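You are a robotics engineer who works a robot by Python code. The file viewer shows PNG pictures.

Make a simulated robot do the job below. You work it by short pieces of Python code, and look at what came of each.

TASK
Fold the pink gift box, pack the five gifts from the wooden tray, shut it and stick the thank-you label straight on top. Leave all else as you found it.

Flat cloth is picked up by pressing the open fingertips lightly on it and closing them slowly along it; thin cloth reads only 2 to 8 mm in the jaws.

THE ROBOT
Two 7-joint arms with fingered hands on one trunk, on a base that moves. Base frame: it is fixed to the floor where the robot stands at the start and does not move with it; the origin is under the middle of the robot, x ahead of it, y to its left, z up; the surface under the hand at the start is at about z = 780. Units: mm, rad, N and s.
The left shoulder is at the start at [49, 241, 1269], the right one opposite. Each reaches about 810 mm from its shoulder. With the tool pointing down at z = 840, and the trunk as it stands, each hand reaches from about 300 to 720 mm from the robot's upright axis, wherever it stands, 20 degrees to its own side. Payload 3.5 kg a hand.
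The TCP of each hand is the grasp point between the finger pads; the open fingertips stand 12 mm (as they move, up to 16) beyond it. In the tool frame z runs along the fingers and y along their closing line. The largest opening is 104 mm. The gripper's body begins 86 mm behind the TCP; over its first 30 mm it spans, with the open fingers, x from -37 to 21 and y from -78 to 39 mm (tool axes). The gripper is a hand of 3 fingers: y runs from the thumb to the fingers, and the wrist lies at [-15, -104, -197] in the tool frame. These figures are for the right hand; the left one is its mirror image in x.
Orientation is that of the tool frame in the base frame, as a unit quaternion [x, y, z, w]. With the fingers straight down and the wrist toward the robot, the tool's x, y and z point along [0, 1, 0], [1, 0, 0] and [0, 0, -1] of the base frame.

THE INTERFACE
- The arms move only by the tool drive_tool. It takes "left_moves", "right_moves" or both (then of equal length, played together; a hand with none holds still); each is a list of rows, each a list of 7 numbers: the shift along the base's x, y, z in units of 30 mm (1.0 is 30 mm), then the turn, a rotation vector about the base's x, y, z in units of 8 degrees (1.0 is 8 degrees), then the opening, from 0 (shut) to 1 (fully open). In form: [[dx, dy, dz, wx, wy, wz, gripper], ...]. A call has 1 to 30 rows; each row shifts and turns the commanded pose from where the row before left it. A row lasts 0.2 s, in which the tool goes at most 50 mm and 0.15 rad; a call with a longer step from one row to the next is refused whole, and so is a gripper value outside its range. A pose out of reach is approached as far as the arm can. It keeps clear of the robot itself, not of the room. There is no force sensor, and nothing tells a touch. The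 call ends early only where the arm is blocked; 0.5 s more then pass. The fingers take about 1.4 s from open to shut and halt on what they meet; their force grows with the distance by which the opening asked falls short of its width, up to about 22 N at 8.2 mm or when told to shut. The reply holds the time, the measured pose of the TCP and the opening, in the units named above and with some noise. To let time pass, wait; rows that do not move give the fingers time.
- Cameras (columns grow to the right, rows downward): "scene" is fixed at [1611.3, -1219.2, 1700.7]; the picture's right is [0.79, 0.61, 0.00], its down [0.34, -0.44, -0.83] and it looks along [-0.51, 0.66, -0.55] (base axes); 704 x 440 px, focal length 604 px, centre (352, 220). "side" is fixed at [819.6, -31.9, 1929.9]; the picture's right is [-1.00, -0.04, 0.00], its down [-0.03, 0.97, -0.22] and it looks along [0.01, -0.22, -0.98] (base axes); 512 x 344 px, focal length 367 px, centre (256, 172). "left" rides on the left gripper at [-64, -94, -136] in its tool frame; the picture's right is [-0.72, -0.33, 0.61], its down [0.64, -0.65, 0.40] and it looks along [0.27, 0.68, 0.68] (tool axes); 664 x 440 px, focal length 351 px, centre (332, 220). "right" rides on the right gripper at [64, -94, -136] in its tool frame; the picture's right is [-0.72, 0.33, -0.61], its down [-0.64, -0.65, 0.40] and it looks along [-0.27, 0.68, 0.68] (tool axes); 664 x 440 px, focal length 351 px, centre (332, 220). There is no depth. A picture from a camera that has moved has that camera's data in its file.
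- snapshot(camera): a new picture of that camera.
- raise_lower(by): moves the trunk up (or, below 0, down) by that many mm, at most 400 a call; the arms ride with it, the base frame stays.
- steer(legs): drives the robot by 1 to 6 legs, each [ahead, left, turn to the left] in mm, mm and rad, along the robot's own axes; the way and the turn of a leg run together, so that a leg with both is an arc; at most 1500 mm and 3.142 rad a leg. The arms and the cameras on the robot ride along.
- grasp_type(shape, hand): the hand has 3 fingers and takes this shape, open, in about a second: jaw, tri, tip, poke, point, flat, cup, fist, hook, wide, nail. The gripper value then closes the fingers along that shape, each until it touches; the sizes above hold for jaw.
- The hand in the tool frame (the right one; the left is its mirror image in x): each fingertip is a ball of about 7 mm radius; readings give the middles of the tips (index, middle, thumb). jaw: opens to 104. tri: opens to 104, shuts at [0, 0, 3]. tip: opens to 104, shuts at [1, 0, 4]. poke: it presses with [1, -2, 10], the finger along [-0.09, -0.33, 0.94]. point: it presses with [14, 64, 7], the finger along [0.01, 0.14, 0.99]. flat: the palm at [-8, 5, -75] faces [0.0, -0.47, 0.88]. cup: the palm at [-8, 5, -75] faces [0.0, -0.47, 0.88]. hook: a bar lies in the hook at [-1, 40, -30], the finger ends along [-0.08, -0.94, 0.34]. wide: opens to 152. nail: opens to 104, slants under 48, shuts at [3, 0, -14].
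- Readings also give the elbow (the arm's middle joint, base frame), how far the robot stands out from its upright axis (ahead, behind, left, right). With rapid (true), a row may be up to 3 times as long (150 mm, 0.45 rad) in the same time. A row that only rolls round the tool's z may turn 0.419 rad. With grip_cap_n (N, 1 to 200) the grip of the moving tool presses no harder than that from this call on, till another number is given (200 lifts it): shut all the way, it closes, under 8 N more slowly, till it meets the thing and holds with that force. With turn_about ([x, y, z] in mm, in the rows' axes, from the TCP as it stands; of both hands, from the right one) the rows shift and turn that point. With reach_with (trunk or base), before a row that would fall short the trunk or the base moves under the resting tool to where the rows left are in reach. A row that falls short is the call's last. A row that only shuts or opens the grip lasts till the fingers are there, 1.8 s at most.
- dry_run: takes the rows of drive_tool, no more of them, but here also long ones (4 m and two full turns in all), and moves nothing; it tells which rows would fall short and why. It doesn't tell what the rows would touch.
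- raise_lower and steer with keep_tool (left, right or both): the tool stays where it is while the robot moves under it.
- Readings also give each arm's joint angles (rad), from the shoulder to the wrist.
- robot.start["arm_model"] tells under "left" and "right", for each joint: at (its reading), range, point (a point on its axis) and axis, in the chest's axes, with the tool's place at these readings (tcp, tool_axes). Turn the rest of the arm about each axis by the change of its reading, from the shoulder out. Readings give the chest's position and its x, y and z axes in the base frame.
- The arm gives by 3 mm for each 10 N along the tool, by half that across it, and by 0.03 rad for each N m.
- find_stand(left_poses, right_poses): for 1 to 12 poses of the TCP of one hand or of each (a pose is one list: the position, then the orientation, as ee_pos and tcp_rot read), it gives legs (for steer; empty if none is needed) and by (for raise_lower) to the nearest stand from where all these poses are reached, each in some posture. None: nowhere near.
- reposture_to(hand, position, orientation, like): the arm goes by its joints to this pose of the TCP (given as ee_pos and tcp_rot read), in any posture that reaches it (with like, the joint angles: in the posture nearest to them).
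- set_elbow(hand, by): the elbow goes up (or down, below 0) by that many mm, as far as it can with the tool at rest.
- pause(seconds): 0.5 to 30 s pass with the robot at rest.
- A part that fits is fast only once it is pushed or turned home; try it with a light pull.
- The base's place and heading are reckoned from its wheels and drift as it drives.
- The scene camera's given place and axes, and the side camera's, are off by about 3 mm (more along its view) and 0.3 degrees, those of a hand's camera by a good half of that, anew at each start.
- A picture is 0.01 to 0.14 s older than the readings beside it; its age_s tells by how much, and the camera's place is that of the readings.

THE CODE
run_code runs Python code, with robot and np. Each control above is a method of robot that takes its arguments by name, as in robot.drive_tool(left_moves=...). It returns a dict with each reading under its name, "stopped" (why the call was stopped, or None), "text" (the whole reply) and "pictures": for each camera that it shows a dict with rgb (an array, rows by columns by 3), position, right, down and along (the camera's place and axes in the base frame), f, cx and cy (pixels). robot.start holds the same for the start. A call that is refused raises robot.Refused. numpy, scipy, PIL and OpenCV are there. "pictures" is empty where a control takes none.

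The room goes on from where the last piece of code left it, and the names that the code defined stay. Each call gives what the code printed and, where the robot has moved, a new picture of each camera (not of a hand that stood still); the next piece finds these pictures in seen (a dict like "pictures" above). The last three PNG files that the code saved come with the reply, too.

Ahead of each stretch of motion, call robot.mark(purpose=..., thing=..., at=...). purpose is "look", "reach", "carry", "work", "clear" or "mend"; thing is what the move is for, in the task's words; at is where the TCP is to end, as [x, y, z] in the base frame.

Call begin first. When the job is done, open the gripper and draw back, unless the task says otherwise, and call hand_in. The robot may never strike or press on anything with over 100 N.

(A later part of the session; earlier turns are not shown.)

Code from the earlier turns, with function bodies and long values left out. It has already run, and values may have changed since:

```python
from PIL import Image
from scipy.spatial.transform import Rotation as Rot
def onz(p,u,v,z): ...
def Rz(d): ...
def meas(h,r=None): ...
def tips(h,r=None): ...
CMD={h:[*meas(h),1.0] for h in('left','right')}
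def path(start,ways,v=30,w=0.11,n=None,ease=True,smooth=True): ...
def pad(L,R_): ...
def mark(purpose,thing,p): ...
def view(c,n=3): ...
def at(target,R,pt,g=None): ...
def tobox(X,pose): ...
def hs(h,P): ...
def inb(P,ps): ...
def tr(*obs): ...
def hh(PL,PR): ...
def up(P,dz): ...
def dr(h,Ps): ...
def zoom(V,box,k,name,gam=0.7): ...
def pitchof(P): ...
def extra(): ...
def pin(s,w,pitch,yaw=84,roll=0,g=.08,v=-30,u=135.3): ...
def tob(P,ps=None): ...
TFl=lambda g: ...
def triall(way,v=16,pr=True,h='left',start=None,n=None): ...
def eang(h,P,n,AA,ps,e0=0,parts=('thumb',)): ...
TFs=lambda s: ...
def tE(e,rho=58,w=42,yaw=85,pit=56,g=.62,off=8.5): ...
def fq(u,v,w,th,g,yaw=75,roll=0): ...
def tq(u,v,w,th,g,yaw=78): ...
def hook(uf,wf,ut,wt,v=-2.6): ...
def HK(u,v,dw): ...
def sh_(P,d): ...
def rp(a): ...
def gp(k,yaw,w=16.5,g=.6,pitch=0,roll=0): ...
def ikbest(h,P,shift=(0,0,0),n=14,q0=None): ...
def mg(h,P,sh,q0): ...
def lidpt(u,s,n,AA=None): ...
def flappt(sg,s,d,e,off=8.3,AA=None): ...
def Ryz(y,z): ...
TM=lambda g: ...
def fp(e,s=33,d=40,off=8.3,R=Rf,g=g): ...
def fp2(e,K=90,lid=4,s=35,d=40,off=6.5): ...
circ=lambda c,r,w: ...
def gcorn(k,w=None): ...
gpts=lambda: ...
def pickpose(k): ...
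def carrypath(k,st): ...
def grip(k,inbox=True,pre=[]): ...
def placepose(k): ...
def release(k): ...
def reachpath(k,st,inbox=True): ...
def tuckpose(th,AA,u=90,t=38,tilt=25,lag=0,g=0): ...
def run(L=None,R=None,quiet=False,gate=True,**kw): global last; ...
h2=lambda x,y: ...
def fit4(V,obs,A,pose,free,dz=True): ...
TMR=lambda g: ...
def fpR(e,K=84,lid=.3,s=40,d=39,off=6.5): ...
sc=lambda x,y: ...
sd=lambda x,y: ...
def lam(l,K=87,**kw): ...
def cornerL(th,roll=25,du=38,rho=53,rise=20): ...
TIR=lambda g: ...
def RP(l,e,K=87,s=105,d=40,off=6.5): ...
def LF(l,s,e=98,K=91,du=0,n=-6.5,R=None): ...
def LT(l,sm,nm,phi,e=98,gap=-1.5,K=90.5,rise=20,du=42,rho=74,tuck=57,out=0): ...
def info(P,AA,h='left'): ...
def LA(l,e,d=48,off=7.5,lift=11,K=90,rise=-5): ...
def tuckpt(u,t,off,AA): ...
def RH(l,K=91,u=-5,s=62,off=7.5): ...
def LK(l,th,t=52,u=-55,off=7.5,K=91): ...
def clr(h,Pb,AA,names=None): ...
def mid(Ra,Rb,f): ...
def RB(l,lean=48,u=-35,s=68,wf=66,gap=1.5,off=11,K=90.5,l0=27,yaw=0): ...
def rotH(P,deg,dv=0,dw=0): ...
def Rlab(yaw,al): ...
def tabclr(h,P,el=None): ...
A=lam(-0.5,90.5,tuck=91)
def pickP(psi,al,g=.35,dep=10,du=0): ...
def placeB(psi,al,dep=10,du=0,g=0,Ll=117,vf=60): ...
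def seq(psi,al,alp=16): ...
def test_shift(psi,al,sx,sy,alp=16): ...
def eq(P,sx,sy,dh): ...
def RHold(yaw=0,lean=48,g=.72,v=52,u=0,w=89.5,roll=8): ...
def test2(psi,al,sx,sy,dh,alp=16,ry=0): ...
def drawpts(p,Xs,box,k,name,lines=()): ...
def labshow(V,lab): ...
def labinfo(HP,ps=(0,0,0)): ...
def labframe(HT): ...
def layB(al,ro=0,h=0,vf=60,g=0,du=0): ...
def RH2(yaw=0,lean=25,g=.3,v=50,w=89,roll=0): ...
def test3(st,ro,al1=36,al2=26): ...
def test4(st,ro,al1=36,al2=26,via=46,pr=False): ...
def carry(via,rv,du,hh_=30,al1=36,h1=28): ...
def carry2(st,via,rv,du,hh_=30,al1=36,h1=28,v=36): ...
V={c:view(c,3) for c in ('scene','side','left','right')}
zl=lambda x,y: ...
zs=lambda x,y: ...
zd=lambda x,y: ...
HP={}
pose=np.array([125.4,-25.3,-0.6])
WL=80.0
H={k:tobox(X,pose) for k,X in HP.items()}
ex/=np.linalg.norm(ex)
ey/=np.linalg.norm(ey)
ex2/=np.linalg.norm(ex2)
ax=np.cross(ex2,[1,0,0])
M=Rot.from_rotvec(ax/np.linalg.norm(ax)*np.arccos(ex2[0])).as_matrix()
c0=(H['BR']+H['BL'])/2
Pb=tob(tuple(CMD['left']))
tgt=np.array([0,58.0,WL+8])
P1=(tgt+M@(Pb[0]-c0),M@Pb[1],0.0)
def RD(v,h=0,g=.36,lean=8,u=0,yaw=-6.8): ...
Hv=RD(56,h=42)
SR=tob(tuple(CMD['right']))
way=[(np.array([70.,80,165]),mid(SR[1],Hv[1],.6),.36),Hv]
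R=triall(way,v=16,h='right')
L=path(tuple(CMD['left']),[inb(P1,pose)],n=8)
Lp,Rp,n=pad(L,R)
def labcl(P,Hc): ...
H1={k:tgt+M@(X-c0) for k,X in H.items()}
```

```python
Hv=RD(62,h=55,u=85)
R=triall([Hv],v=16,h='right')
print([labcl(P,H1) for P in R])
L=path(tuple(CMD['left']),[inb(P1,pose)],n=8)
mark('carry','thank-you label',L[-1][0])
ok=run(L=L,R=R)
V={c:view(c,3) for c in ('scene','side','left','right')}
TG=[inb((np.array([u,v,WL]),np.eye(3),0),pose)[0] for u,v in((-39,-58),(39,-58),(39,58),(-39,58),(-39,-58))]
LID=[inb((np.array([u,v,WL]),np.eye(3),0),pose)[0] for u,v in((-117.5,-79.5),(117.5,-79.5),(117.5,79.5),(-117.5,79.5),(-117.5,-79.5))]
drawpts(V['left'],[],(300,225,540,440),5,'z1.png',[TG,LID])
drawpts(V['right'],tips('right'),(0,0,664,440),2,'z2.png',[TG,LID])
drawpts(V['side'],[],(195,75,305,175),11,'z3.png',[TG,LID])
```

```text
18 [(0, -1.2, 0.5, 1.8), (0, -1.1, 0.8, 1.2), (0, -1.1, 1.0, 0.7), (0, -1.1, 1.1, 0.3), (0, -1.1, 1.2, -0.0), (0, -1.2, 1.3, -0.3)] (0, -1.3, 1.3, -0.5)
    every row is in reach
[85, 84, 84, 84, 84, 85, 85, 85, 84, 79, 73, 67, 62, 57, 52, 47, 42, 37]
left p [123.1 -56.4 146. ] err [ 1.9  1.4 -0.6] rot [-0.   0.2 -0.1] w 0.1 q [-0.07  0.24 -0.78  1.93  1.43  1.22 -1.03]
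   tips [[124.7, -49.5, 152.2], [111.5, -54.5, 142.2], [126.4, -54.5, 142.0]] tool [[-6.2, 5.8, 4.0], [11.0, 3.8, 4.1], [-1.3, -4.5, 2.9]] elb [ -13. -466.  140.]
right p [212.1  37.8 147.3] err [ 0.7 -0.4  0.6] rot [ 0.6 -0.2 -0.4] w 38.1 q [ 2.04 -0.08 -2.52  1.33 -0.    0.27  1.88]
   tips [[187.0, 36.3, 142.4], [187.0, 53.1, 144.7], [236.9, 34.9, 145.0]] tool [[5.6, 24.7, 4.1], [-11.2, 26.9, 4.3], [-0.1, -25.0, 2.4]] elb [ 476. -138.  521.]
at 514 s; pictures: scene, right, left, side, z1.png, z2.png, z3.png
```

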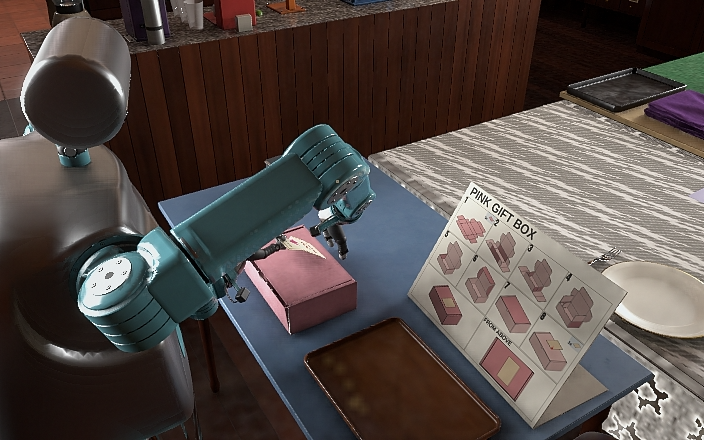

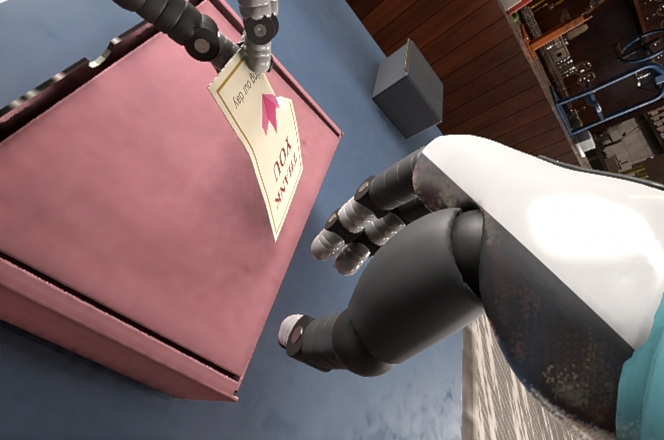

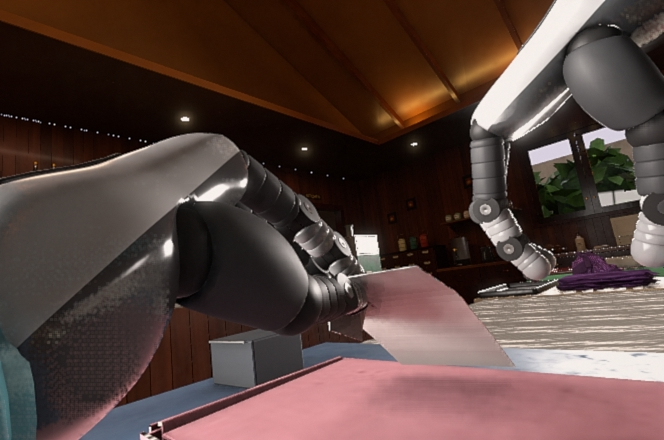

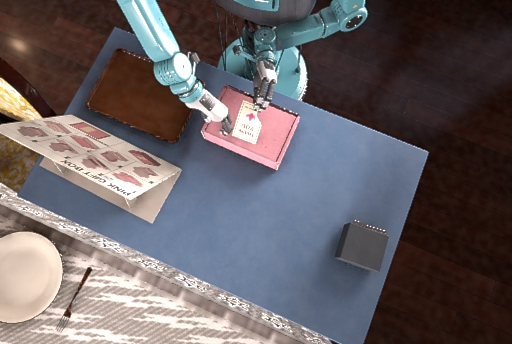

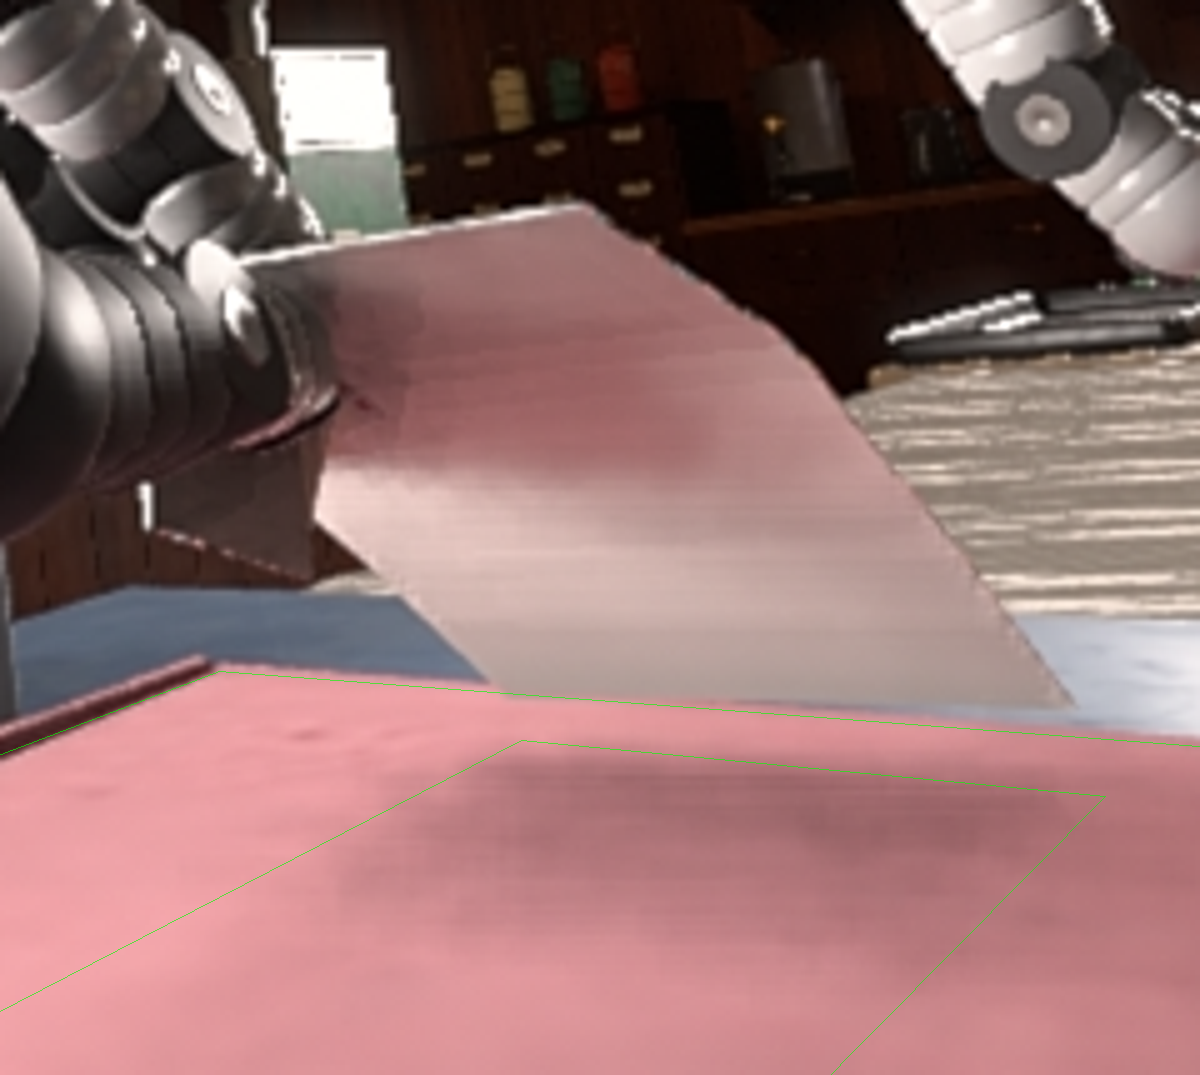

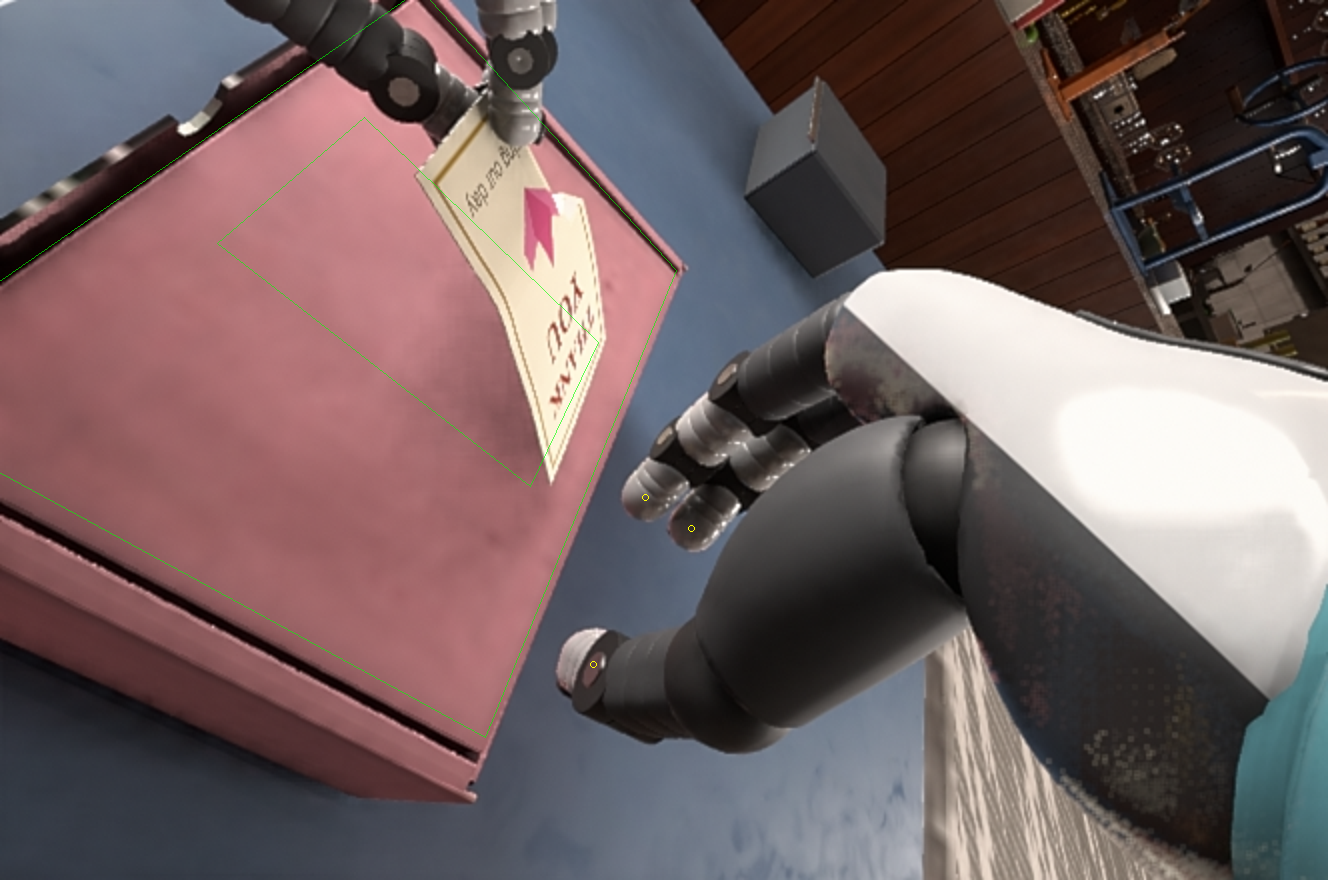

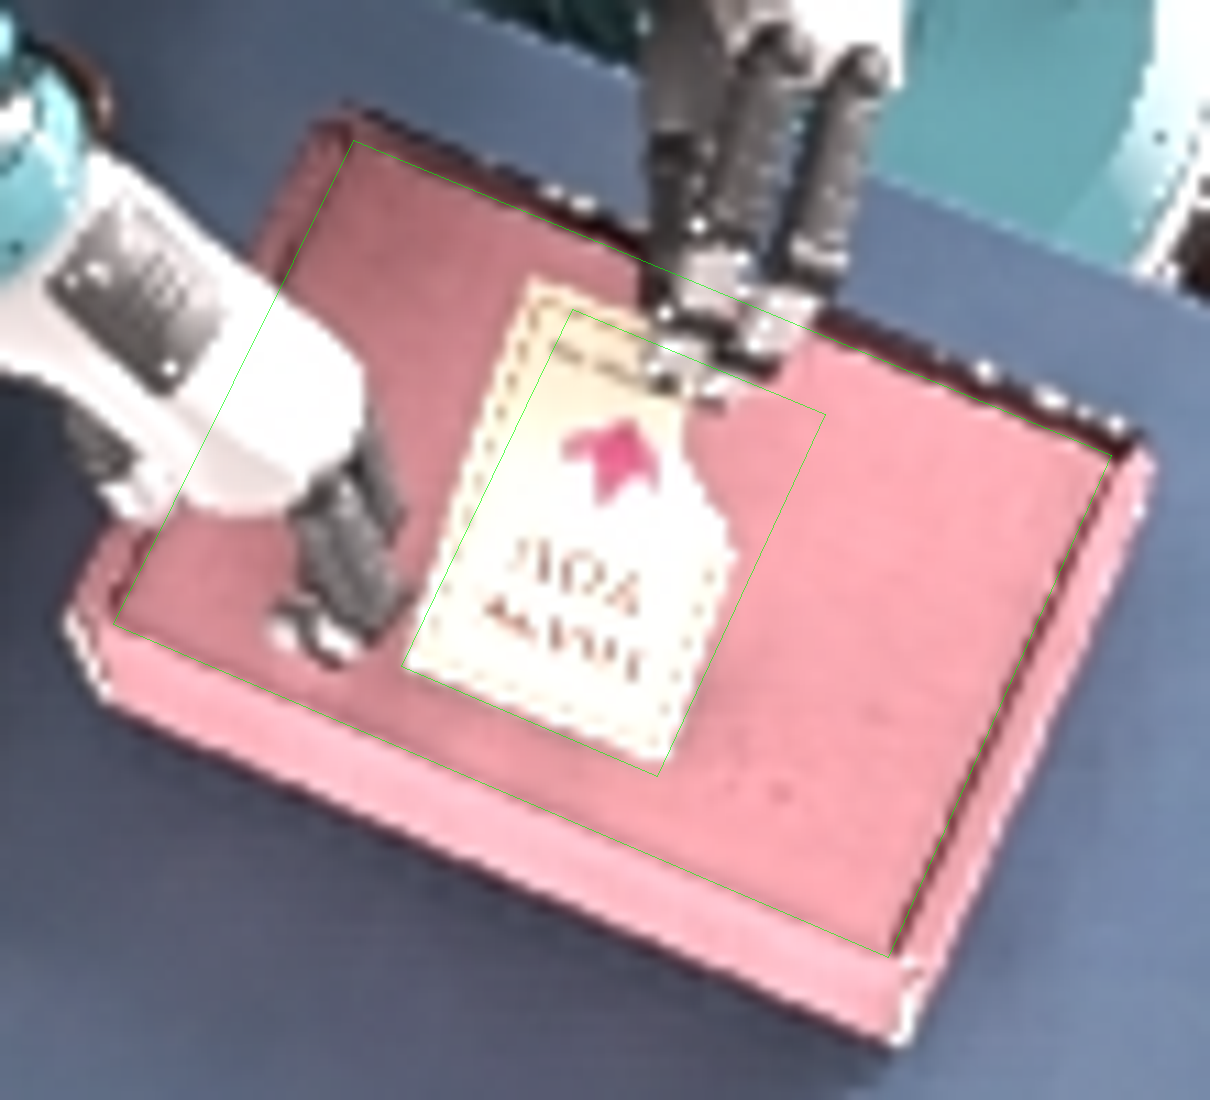

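```python
HP={}
for k,a,b,c in(('FR',(585,203),(417,175),(528,275)),('BR',(1078,708),(551,484),(400,662)),('BL',(498,690),(606,335),(662,765))):
    X,e=tr((V['left'],zl(*a)),(V['side'],zd(*c))); X2,e2=tr((V['right'],h2(*b)),(V['left'],zl(*a))); X3,e3=tr((V['right'],h2(*b)),(V['side'],zd(*c))); HP[k]=X; print(k,tobox(X,pose).round(1),e,tobox(X2,pose).round(1),e2,tobox(X3,pose).round(1),e3)
labinfo(HP,pose)
print('lid corners right cam',[tobox(onz(V['right'],*h2(*p),w),pose).round(1) for w in(80,77) for p in((481,752),(678,270),(0,516),(0,288),(320,62))])
print('lid BL tri',tobox(tr((V['right'],h2(678,270)),(V['left'],zl(212,668)))[0],pose).round(1), tobox(tr((V['right'],h2(481,752)),(V['side'],zd(115,622)))[0],pose).round(1))
print('flap low',[(tobox(onz(V['left'],*zl(310,580),w),pose)).round() for w in(115,120,125)])
```

```text
FR [ 39.9 -34.3 152.9] [0.0, 0.5] [ 39.9 -33.3 152.5] [1.1, 0.6] [ 40.2 -33.  151.6] [0.2, 2.0]
BR [37.6 59.2 89.2] [0.0, 0.5] [37.5 60.8 88.5] [1.0, 0.5] [39.  60.4 89. ] [0.1, 1.3]
BL [-40.3  56.1  87.3] [0.0, 0.8] [-39.9  56.3  86.8] [1.4, 0.7] [-39.1  56.8  85.8] [0.1, 0.7]
{'FR': [39.9, -34.3, 152.9], 'BR': [37.6, 59.2, 89.2], 'BL': [-40.3, 56.1, 87.3]}
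far edge len 78.0 yaw 2.3 roll 1.4
BR 113.2 yaw 1.4 pitch -34.3
lid corners right cam [array([121.5,  79.9,  80. ]), array([-118.8,   80.2,   80. ]), array([124.6, -46.3,  80. ]), array([ 83.9, -78.4,  80. ]), array([-43.6, -78.5,  80. ]), array([120.7,  81.6,  77. ]), array([-123.3,   81.9,   77. ]), array([123.9, -46.6,  77. ]), array([ 82.5, -79.1,  77. ]), array([-46.9, -79.3,  77. ])]
lid BL tri [-119.5   80.1   80.1] [120.9  80.2  79.1]
flap low [array([-23.,  -2., 115.]), array([ -4., -24., 120.]), array([ 15., -46., 125.])]
at 514 s; pictures: none, as the robot has not moved
```

```python
Pb=tob(tuple(CMD['left'])); c=np.array([-1,58.,88]); M=Rz(-1.9)
Pc=(np.array([0,58,88])+M@(Pb[0]-c),M@Pb[1],0.0)
L=[inb(sh_(Pc,(0,dv,dw)),pose) for dv,dw in((0,-1),(0,-5),(0,-9),(-2.5,-13.5),(-5,-18),(-7.3,-22))]
R=path(tuple(CMD['right']),[inb(RD(58,h=40,u=20,g=CMD['right'][2]),pose),inb(RD(54,h=24,g=CMD['right'][2]),pose)],n=6)
H2={k:tobox(X,pose)+[0,0,-8] for k,X in HP.items()}; print([labcl(P,H2) for P in R],[hh(a,b)[0] for a,b in zip(L,R)])
mark('carry','thank-you label',L[-1][0])
ok=run(L=L,R=R)
def looklab():
    global V
    V={c:view(c,3) for c in ('scene','side','left','right')}
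    drawpts(V['left'],[],(300,225,580,440),4,'z1.png',[TG,LID])
    drawpts(V['right'],tips('right'),(0,0,664,440),2,'z2.png',[TG,LID])
    a=drawpts(V['side'],[],(195,75,305,175),8,None,[TG,LID]); b=drawpts(V['scene'],[],(235,210,365,310),8,None,[TG])
    im=Image.new('RGB',(a.width+b.width,a.height)); im.paste(a,(0,0)); im.paste(b,(a.width,0)); im.save('z3.png')
looklab()
```

```text
[37, 35, 31, 26, 17, 9] [71, 66, 62, 61, 62, 60]
left p [121.8 -64.3 124.2] err [ 2.7  0.6 -0.4] rot [-0.1  0.   0.4] w 0.1 q [-0.08  0.28 -0.79  1.87  1.41  1.23 -0.94]
   tips [[123.5, -57.5, 130.4], [110.2, -62.2, 120.4], [125.1, -62.5, 120.2]] tool [[-6.2, 5.8, 4.0], [11.0, 3.8, 4.1], [-1.3, -4.5, 2.9]] elb [ -22. -470.  144.]
right p [128.7  30.6 116.7] err [ 2.4 -0.6  1. ] rot [ 0.4 -0.  -0.4] w 38.8 q [ 1.83 -0.26 -2.39  1.02 -0.5   0.35  2.34]
   tips [[102.5, 27.8, 112.4], [104.9, 45.4, 114.5], [155.4, 27.1, 113.2]] tool [[6.9, 25.5, 3.3], [-11.0, 25.6, 3.9], [0.3, -27.0, 3.5]] elb [ 421. -142.  460.]
at 515 s; pictures: scene, right, left, side, z1.png, z2.png, z3.png
```

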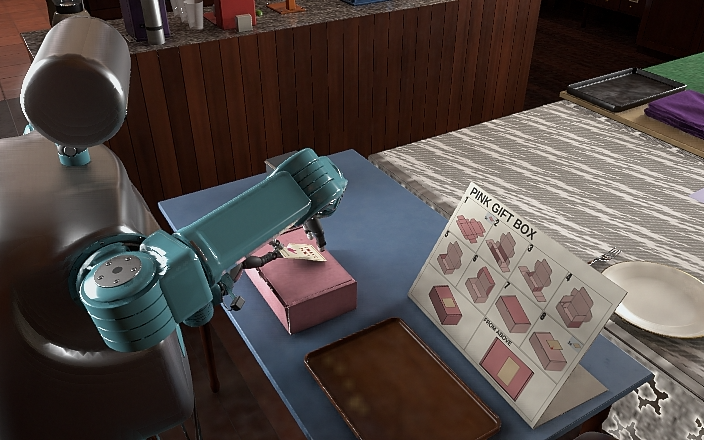

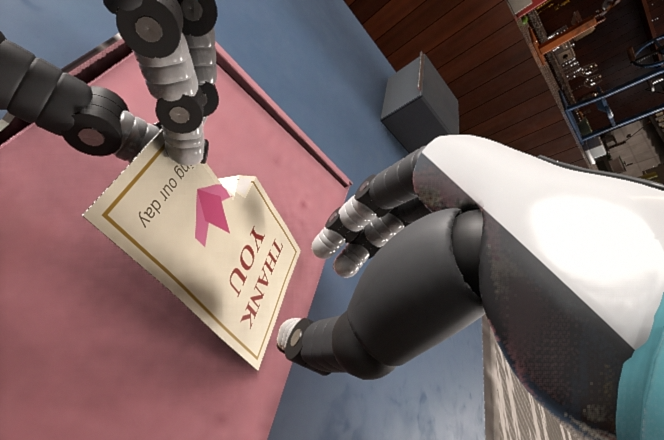

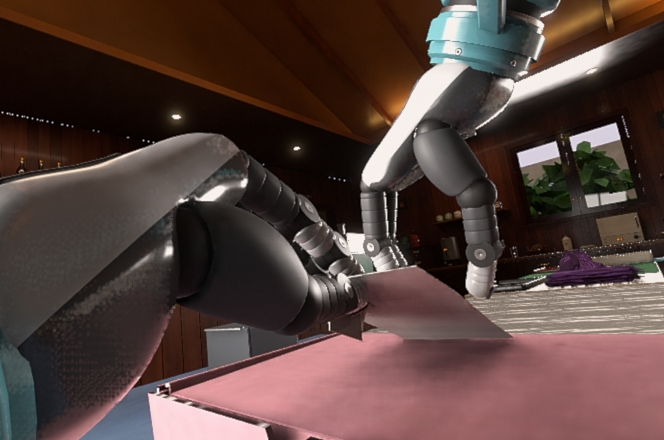

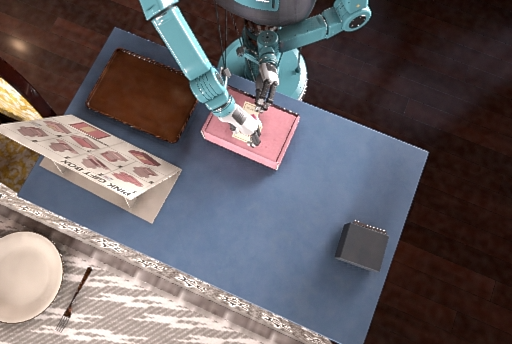

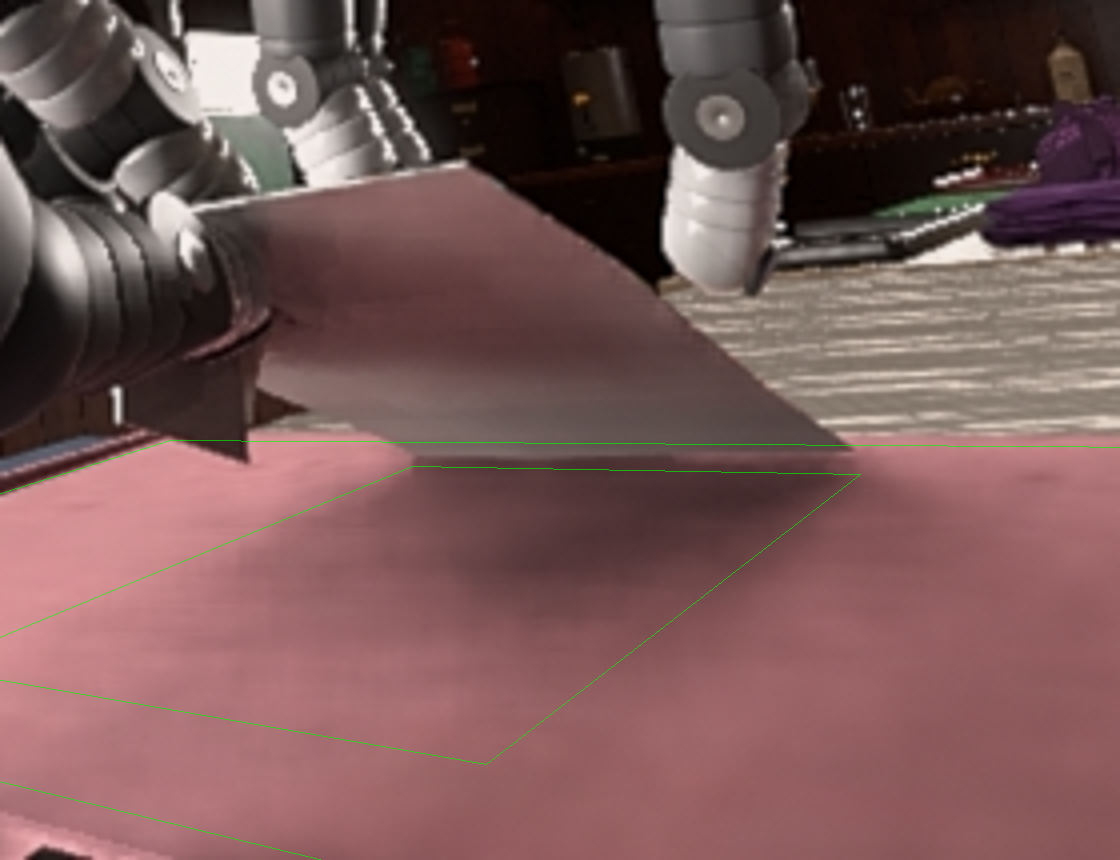

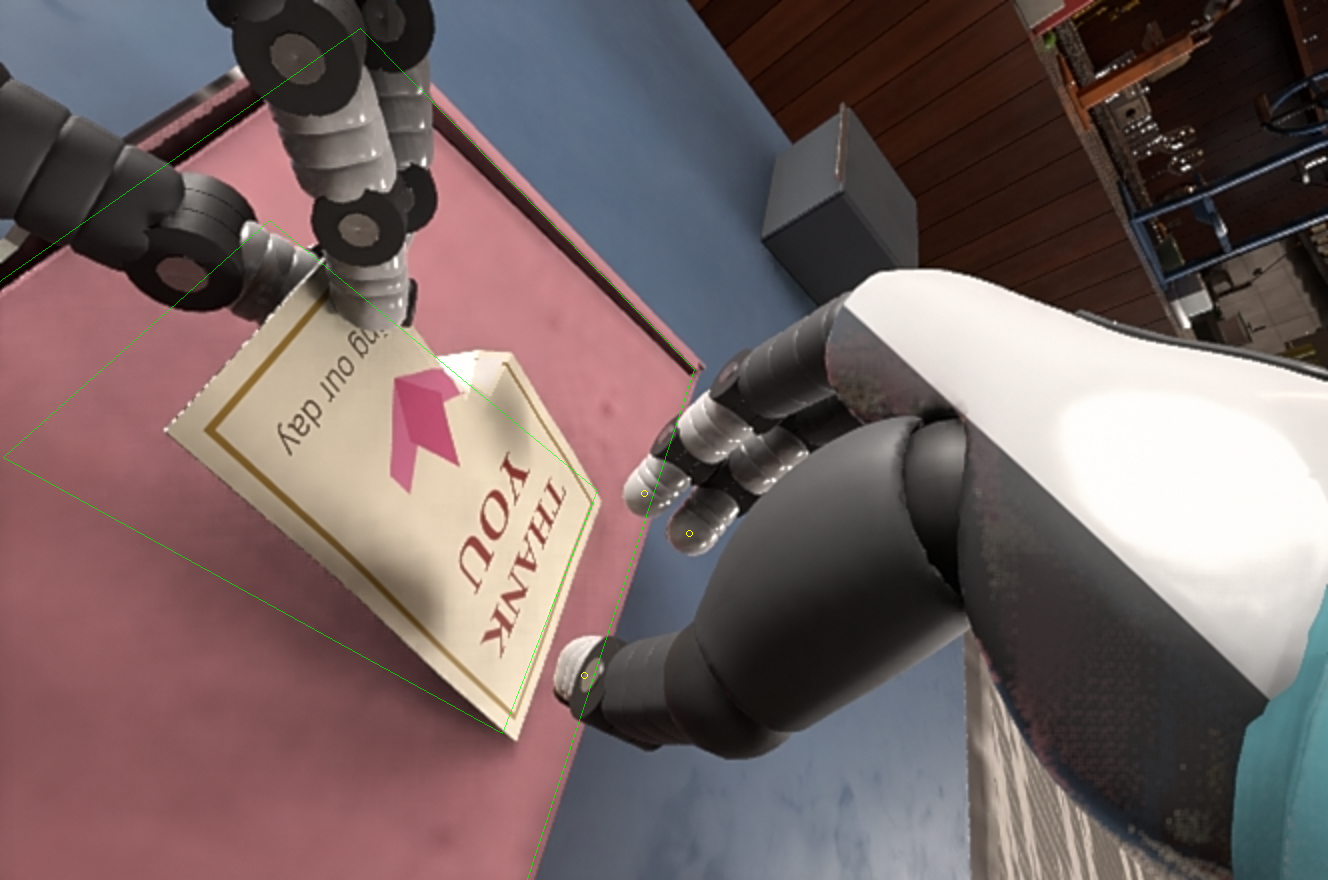

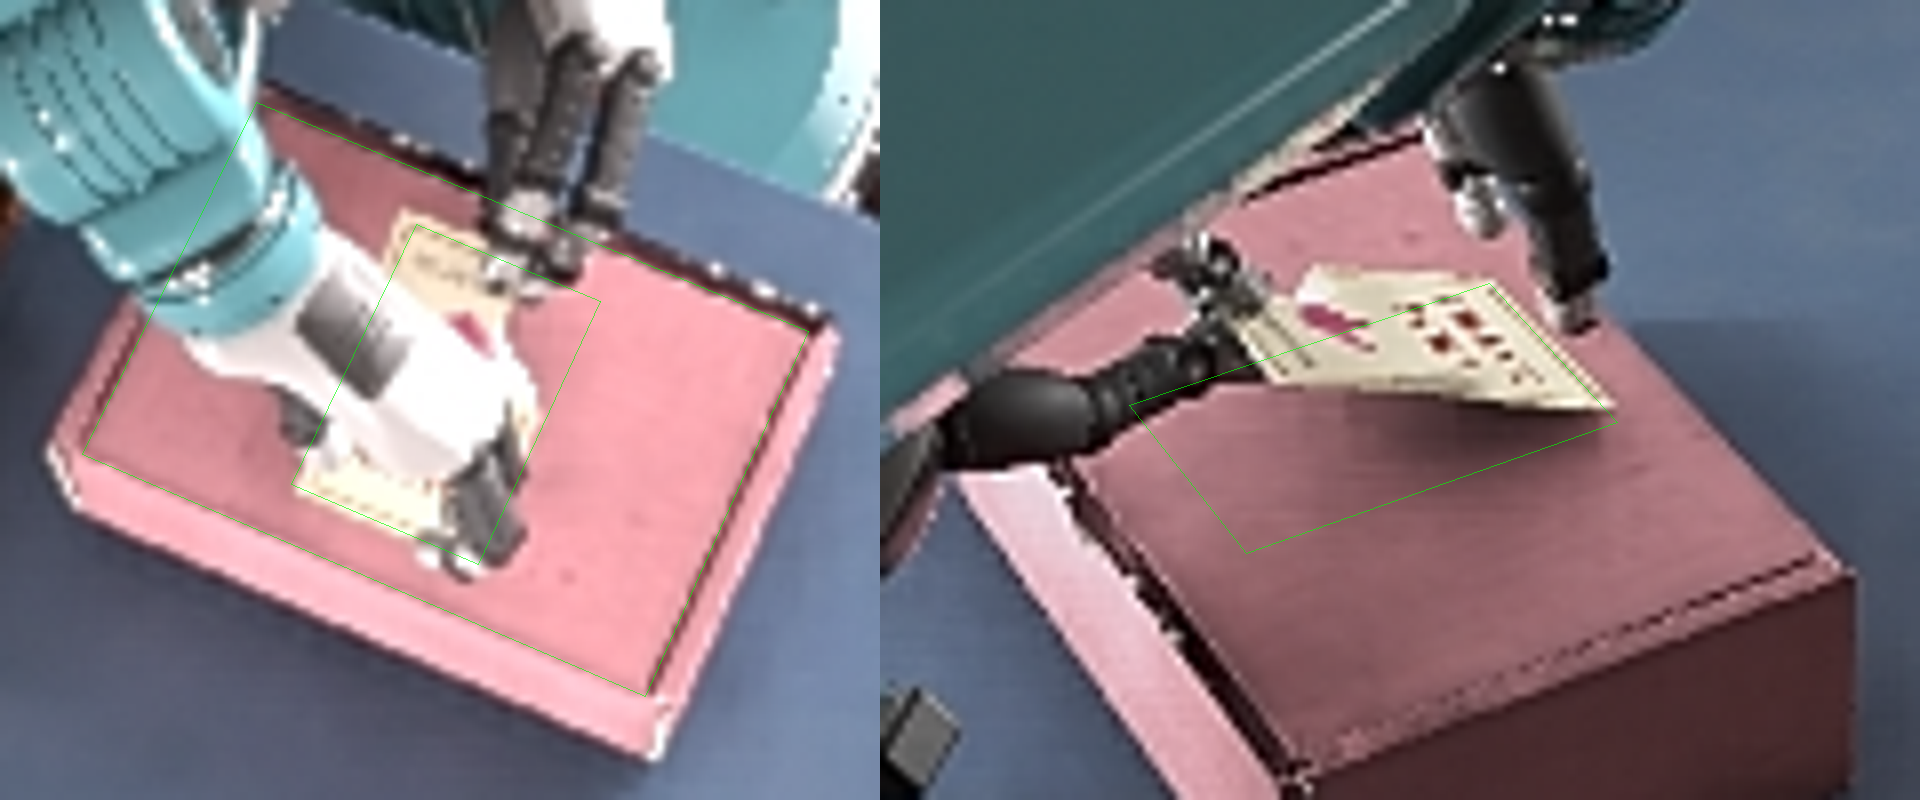

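```python
zl4=lambda x,y:(300+x/4,225+y/4); zs8=lambda x,y:(235+(x-880)/8,210+y/8)
HP={}
for k,a,b,c in(('FR',(468,162),(166,432),(1275,385)),('BR',(852,449),(516,742),(1618,410)),('BL',(405,457),(600,498),(1495,283))):
    X,e=tr((V['left'],zl4(*a)),(V['right'],h2(*b))); X2,e2=tr((V['right'],h2(*b)),(V['scene'],zs8(*c))); HP[k]=X; print(k,tobox(X,pose).round(1),e,tobox(X2,pose).round(1),e2)
labinfo(HP,pose)
print([tobox(onz(V['right'],*h2(*p),80),pose).round(1) for p in((530,878),(620,615),(697,372),(435,102))])
print([tobox(t,pose).round(1) for t in tips('right')],tobox(meas('left')[0],pose).round(1))
```

```text
FR [ 39.5 -41.8 132.1] [1.3, 1.5] [ 40.4 -41.3 131. ] [0.2, 5.0]
BR [38.9 60.3 83.2] [1.1, 1.3] [41.3 58.3 86.8] [0.1, 1.4]
BL [-38.6  58.5  81.1] [1.8, 2.1] [-34.8  57.9  83.1] [0.0, 0.3]
{'FR': [39.5, -41.8, 132.1], 'BR': [38.9, 60.3, 83.2], 'BL': [-38.6, 58.5, 81.1]}
far edge len 77.6 yaw 1.3 roll 1.6
BR 113.3 yaw 0.3 pitch -25.6
[array([64.8, 80. , 80. ]), array([-7.3, 81.6, 80. ]), array([-117.6,   81.1,   80. ]), array([-118.6,  -51.9,   80. ])]
[array([-23.4,  52.8, 112.4]), array([-21.3,  70.5, 114.5]), array([ 29.5,  52.7, 113.2])] [ -3.2 -39.1 124.2]
at 515 s; pictures: none, as the robot has not moved
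```

```python
S=tuple(CMD['right']); d=lambda *x: Rz(pose[2])@np.array(x,float)
R=[sh_(S,d(-2,-4,-9)),sh_(S,d(-2.5,-5,-17)),sh_(S,d(-2.5,-5,-22.5)),sh_(S,d(-2.5,-5,-26))]
SL_=tuple(CMD['left']); L=[SL_,sh_(SL_,d(0,0,-.5)),sh_(SL_,d(0,0,-1.5)),sh_(SL_,d(0,0,-2.5))]
mark('work','thank-you label',R[-1][0])
ok=run(L=L,R=R)
print([tobox(t,pose).round(1) for t in tips('right')])
looklab()
```

```text
left p [119.9 -64.5 120.9] err [ 0.8  0.3 -1.2] rot [-0.2  0.1  0.4] w 0.1 q [-0.07  0.28 -0.79  1.86  1.41  1.23 -0.93]
   tips [[121.7, -57.7, 127.1], [108.4, -62.4, 117.1], [123.3, -62.7, 116.9]] tool [[-6.2, 5.8, 4.0], [11.0, 3.8, 4.1], [-1.3, -4.5, 2.9]] elb [ -22. -468.  141.]
right p [125.4  25.   92.9] err [ 1.7 -1.2  3.2] rot [ 0.3  0.2 -0.4] w 39.0 q [ 1.75 -0.26 -2.35  0.99 -0.64  0.33  2.41]
   tips [[100.1, 23.1, 89.7], [101.6, 39.8, 90.7], [152.2, 21.5, 89.3]] tool [[5.7, 24.8, 2.5], [-11.0, 25.6, 3.9], [0.3, -27.0, 3.5]] elb [ 421. -141.  438.]
[array([-25.8,  48.2,  89.7]), array([-24.5,  64.9,  90.7]), array([26.3, 47.1, 89.3])]
at 517 s; pictures: scene, right, left, side, z1.png, z2.png, z3.png
```

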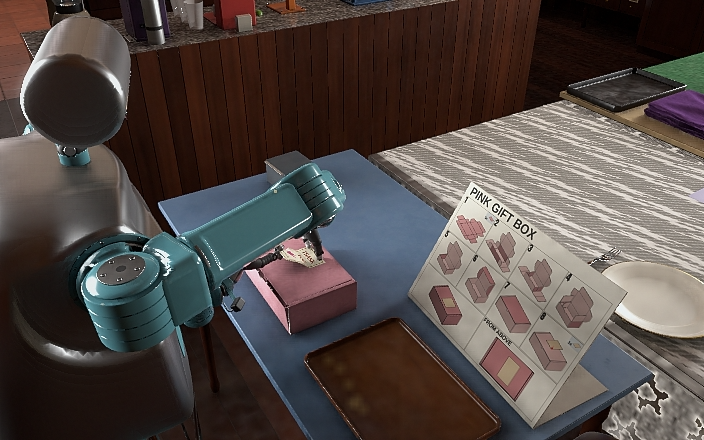

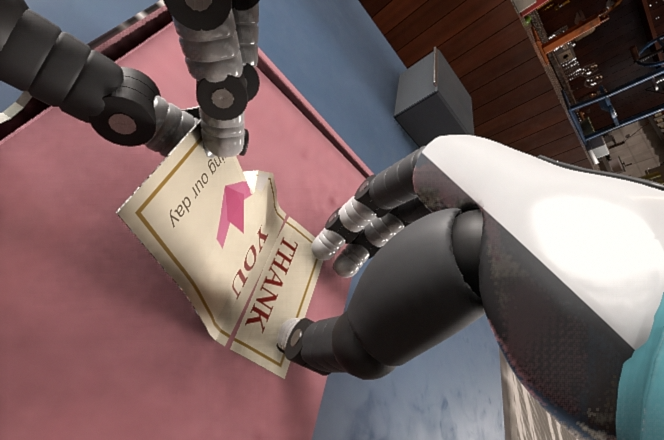

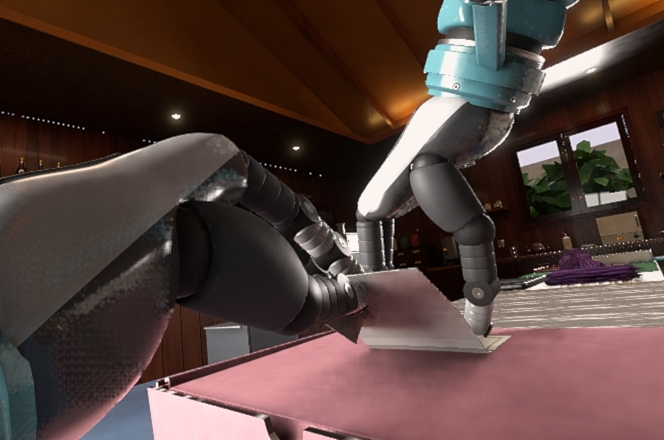

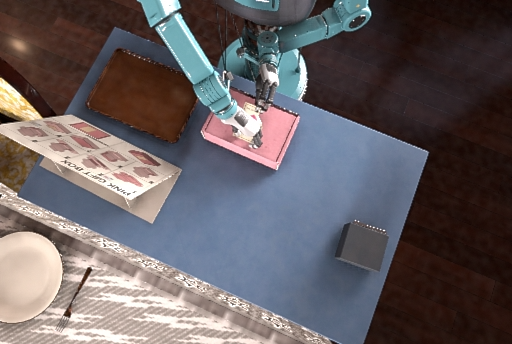

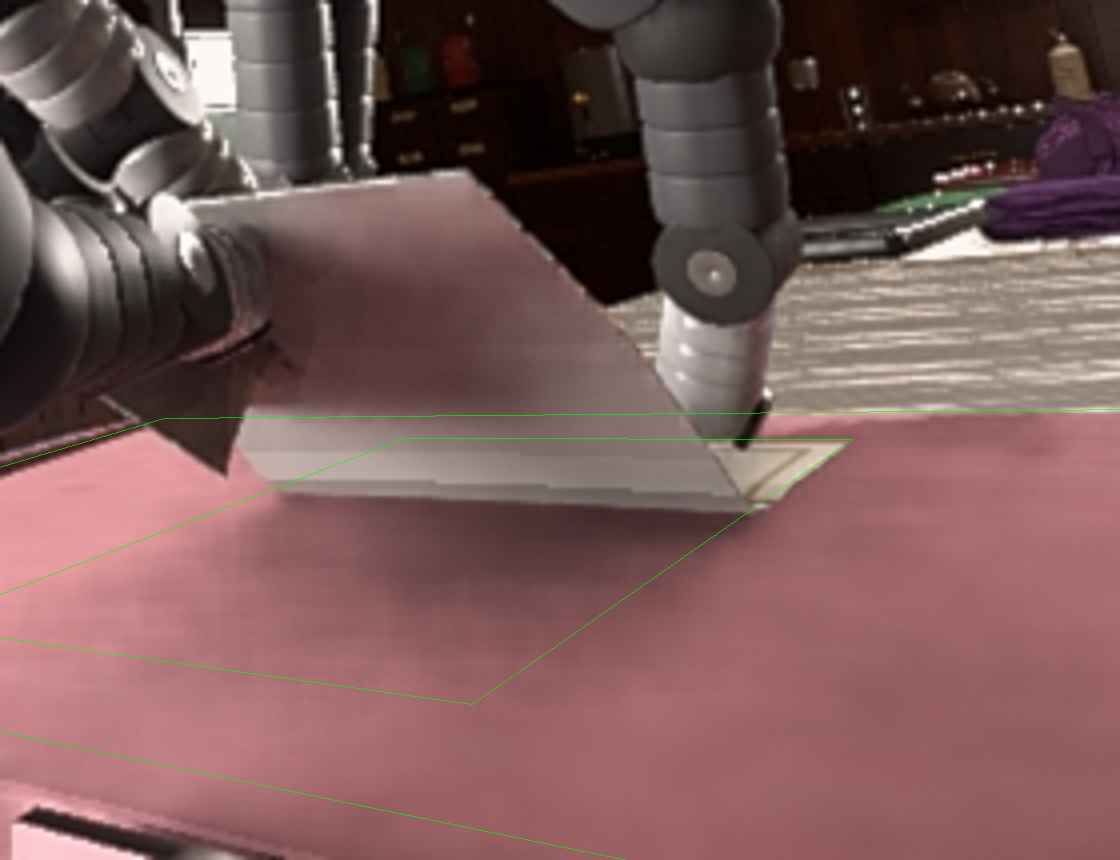

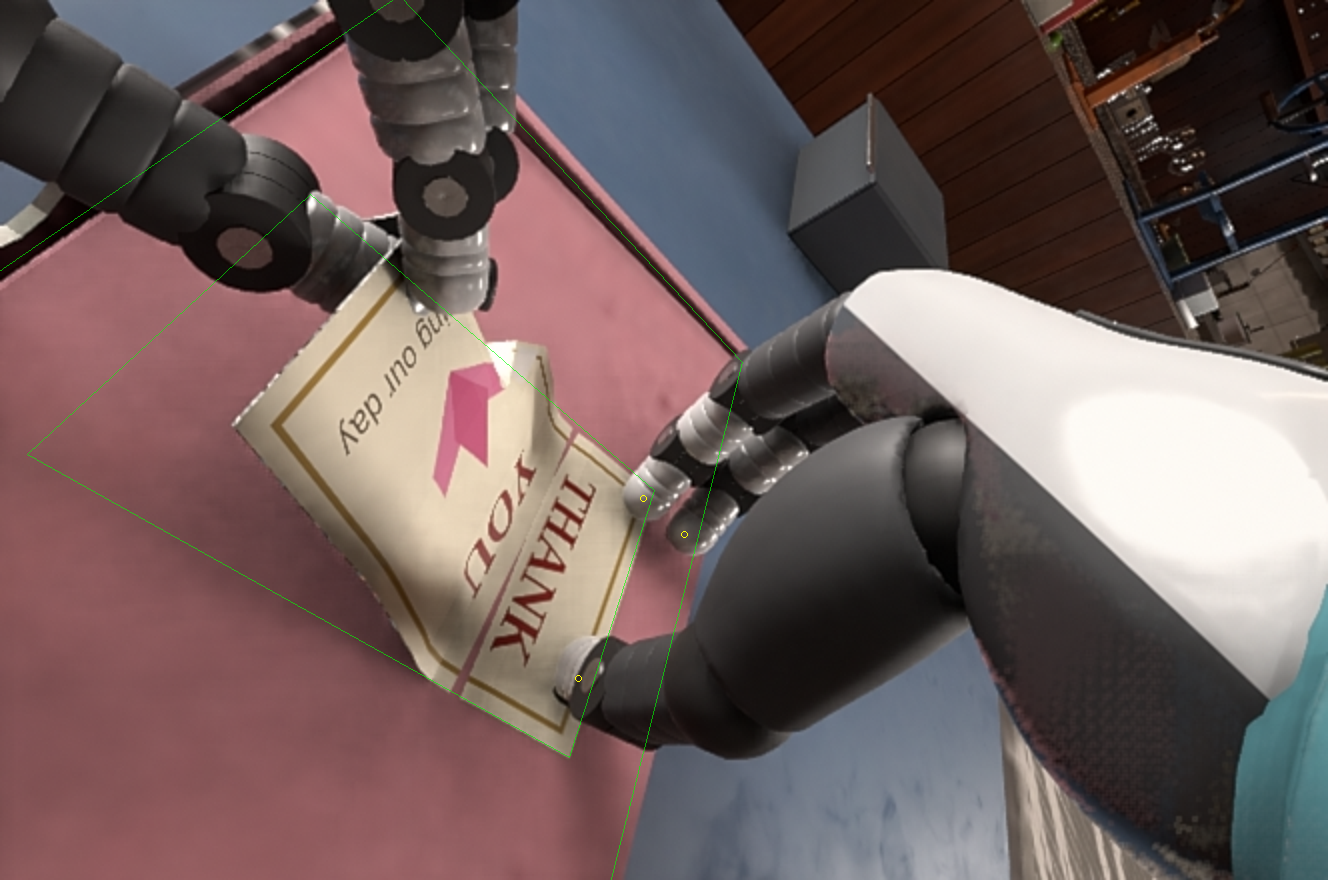

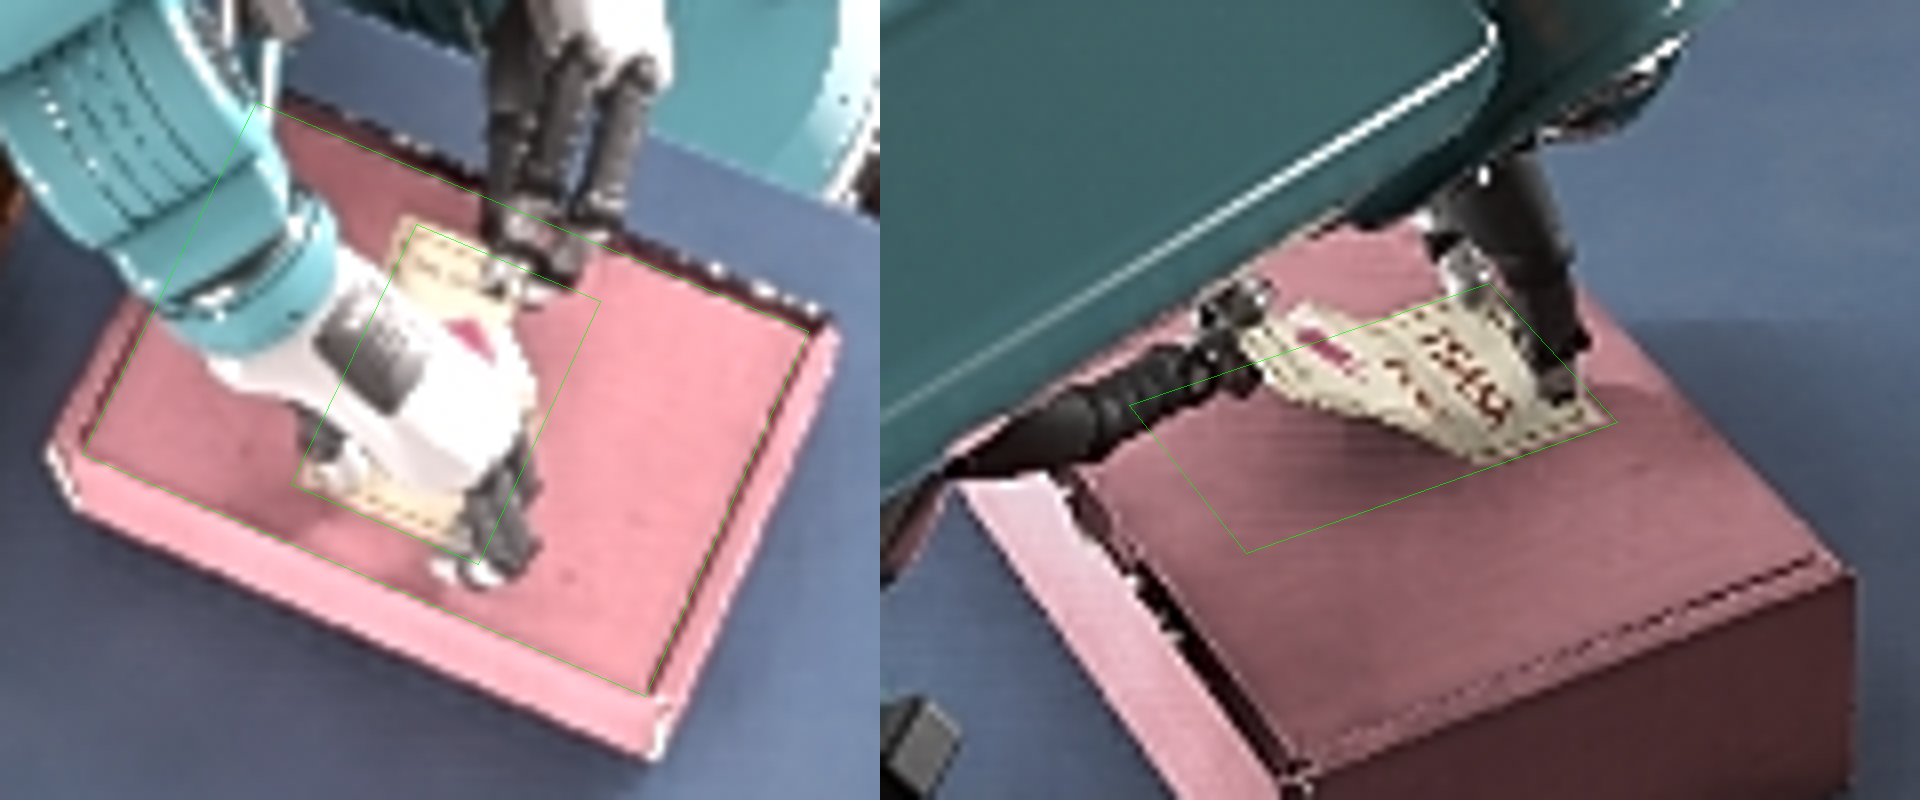

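```python
SL_=tuple(CMD['left'])
Po=(SL_[0]+d(0,0,2),SL_[1],.26)
print(clr('left',tob(Po),A,['lid','F']), hh(Po,tuple(CMD['right'])))
L=[(SL_[0],SL_[1],.13),Po,Po]
mark('clear','thank-you label',L[-1][0])
ok=run(L=L)
looklab()
```

```text
[((np.str_('thumb'), 'lid'), 18)] (44, np.str_('fing'), np.str_('palm'))
left p [121.9 -64.  123.3] err [ 2.7  0.9 -0.8] rot [-0.1  0.2  0.5] w 33.5 q [-0.08  0.28 -0.79  1.87  1.41  1.23 -0.94]
   tips [[115.1, -53.1, 142.2], [101.6, -57.6, 132.9], [137.4, -67.9, 100.9]] tool [[-6.2, 21.6, 3.8], [10.7, 20.3, 3.9], [-1.1, -27.3, 3.3]] elb [ -26. -470.  144.]
at 519 s; pictures: scene, left, side, z1.png, z2.png, z3.png
```

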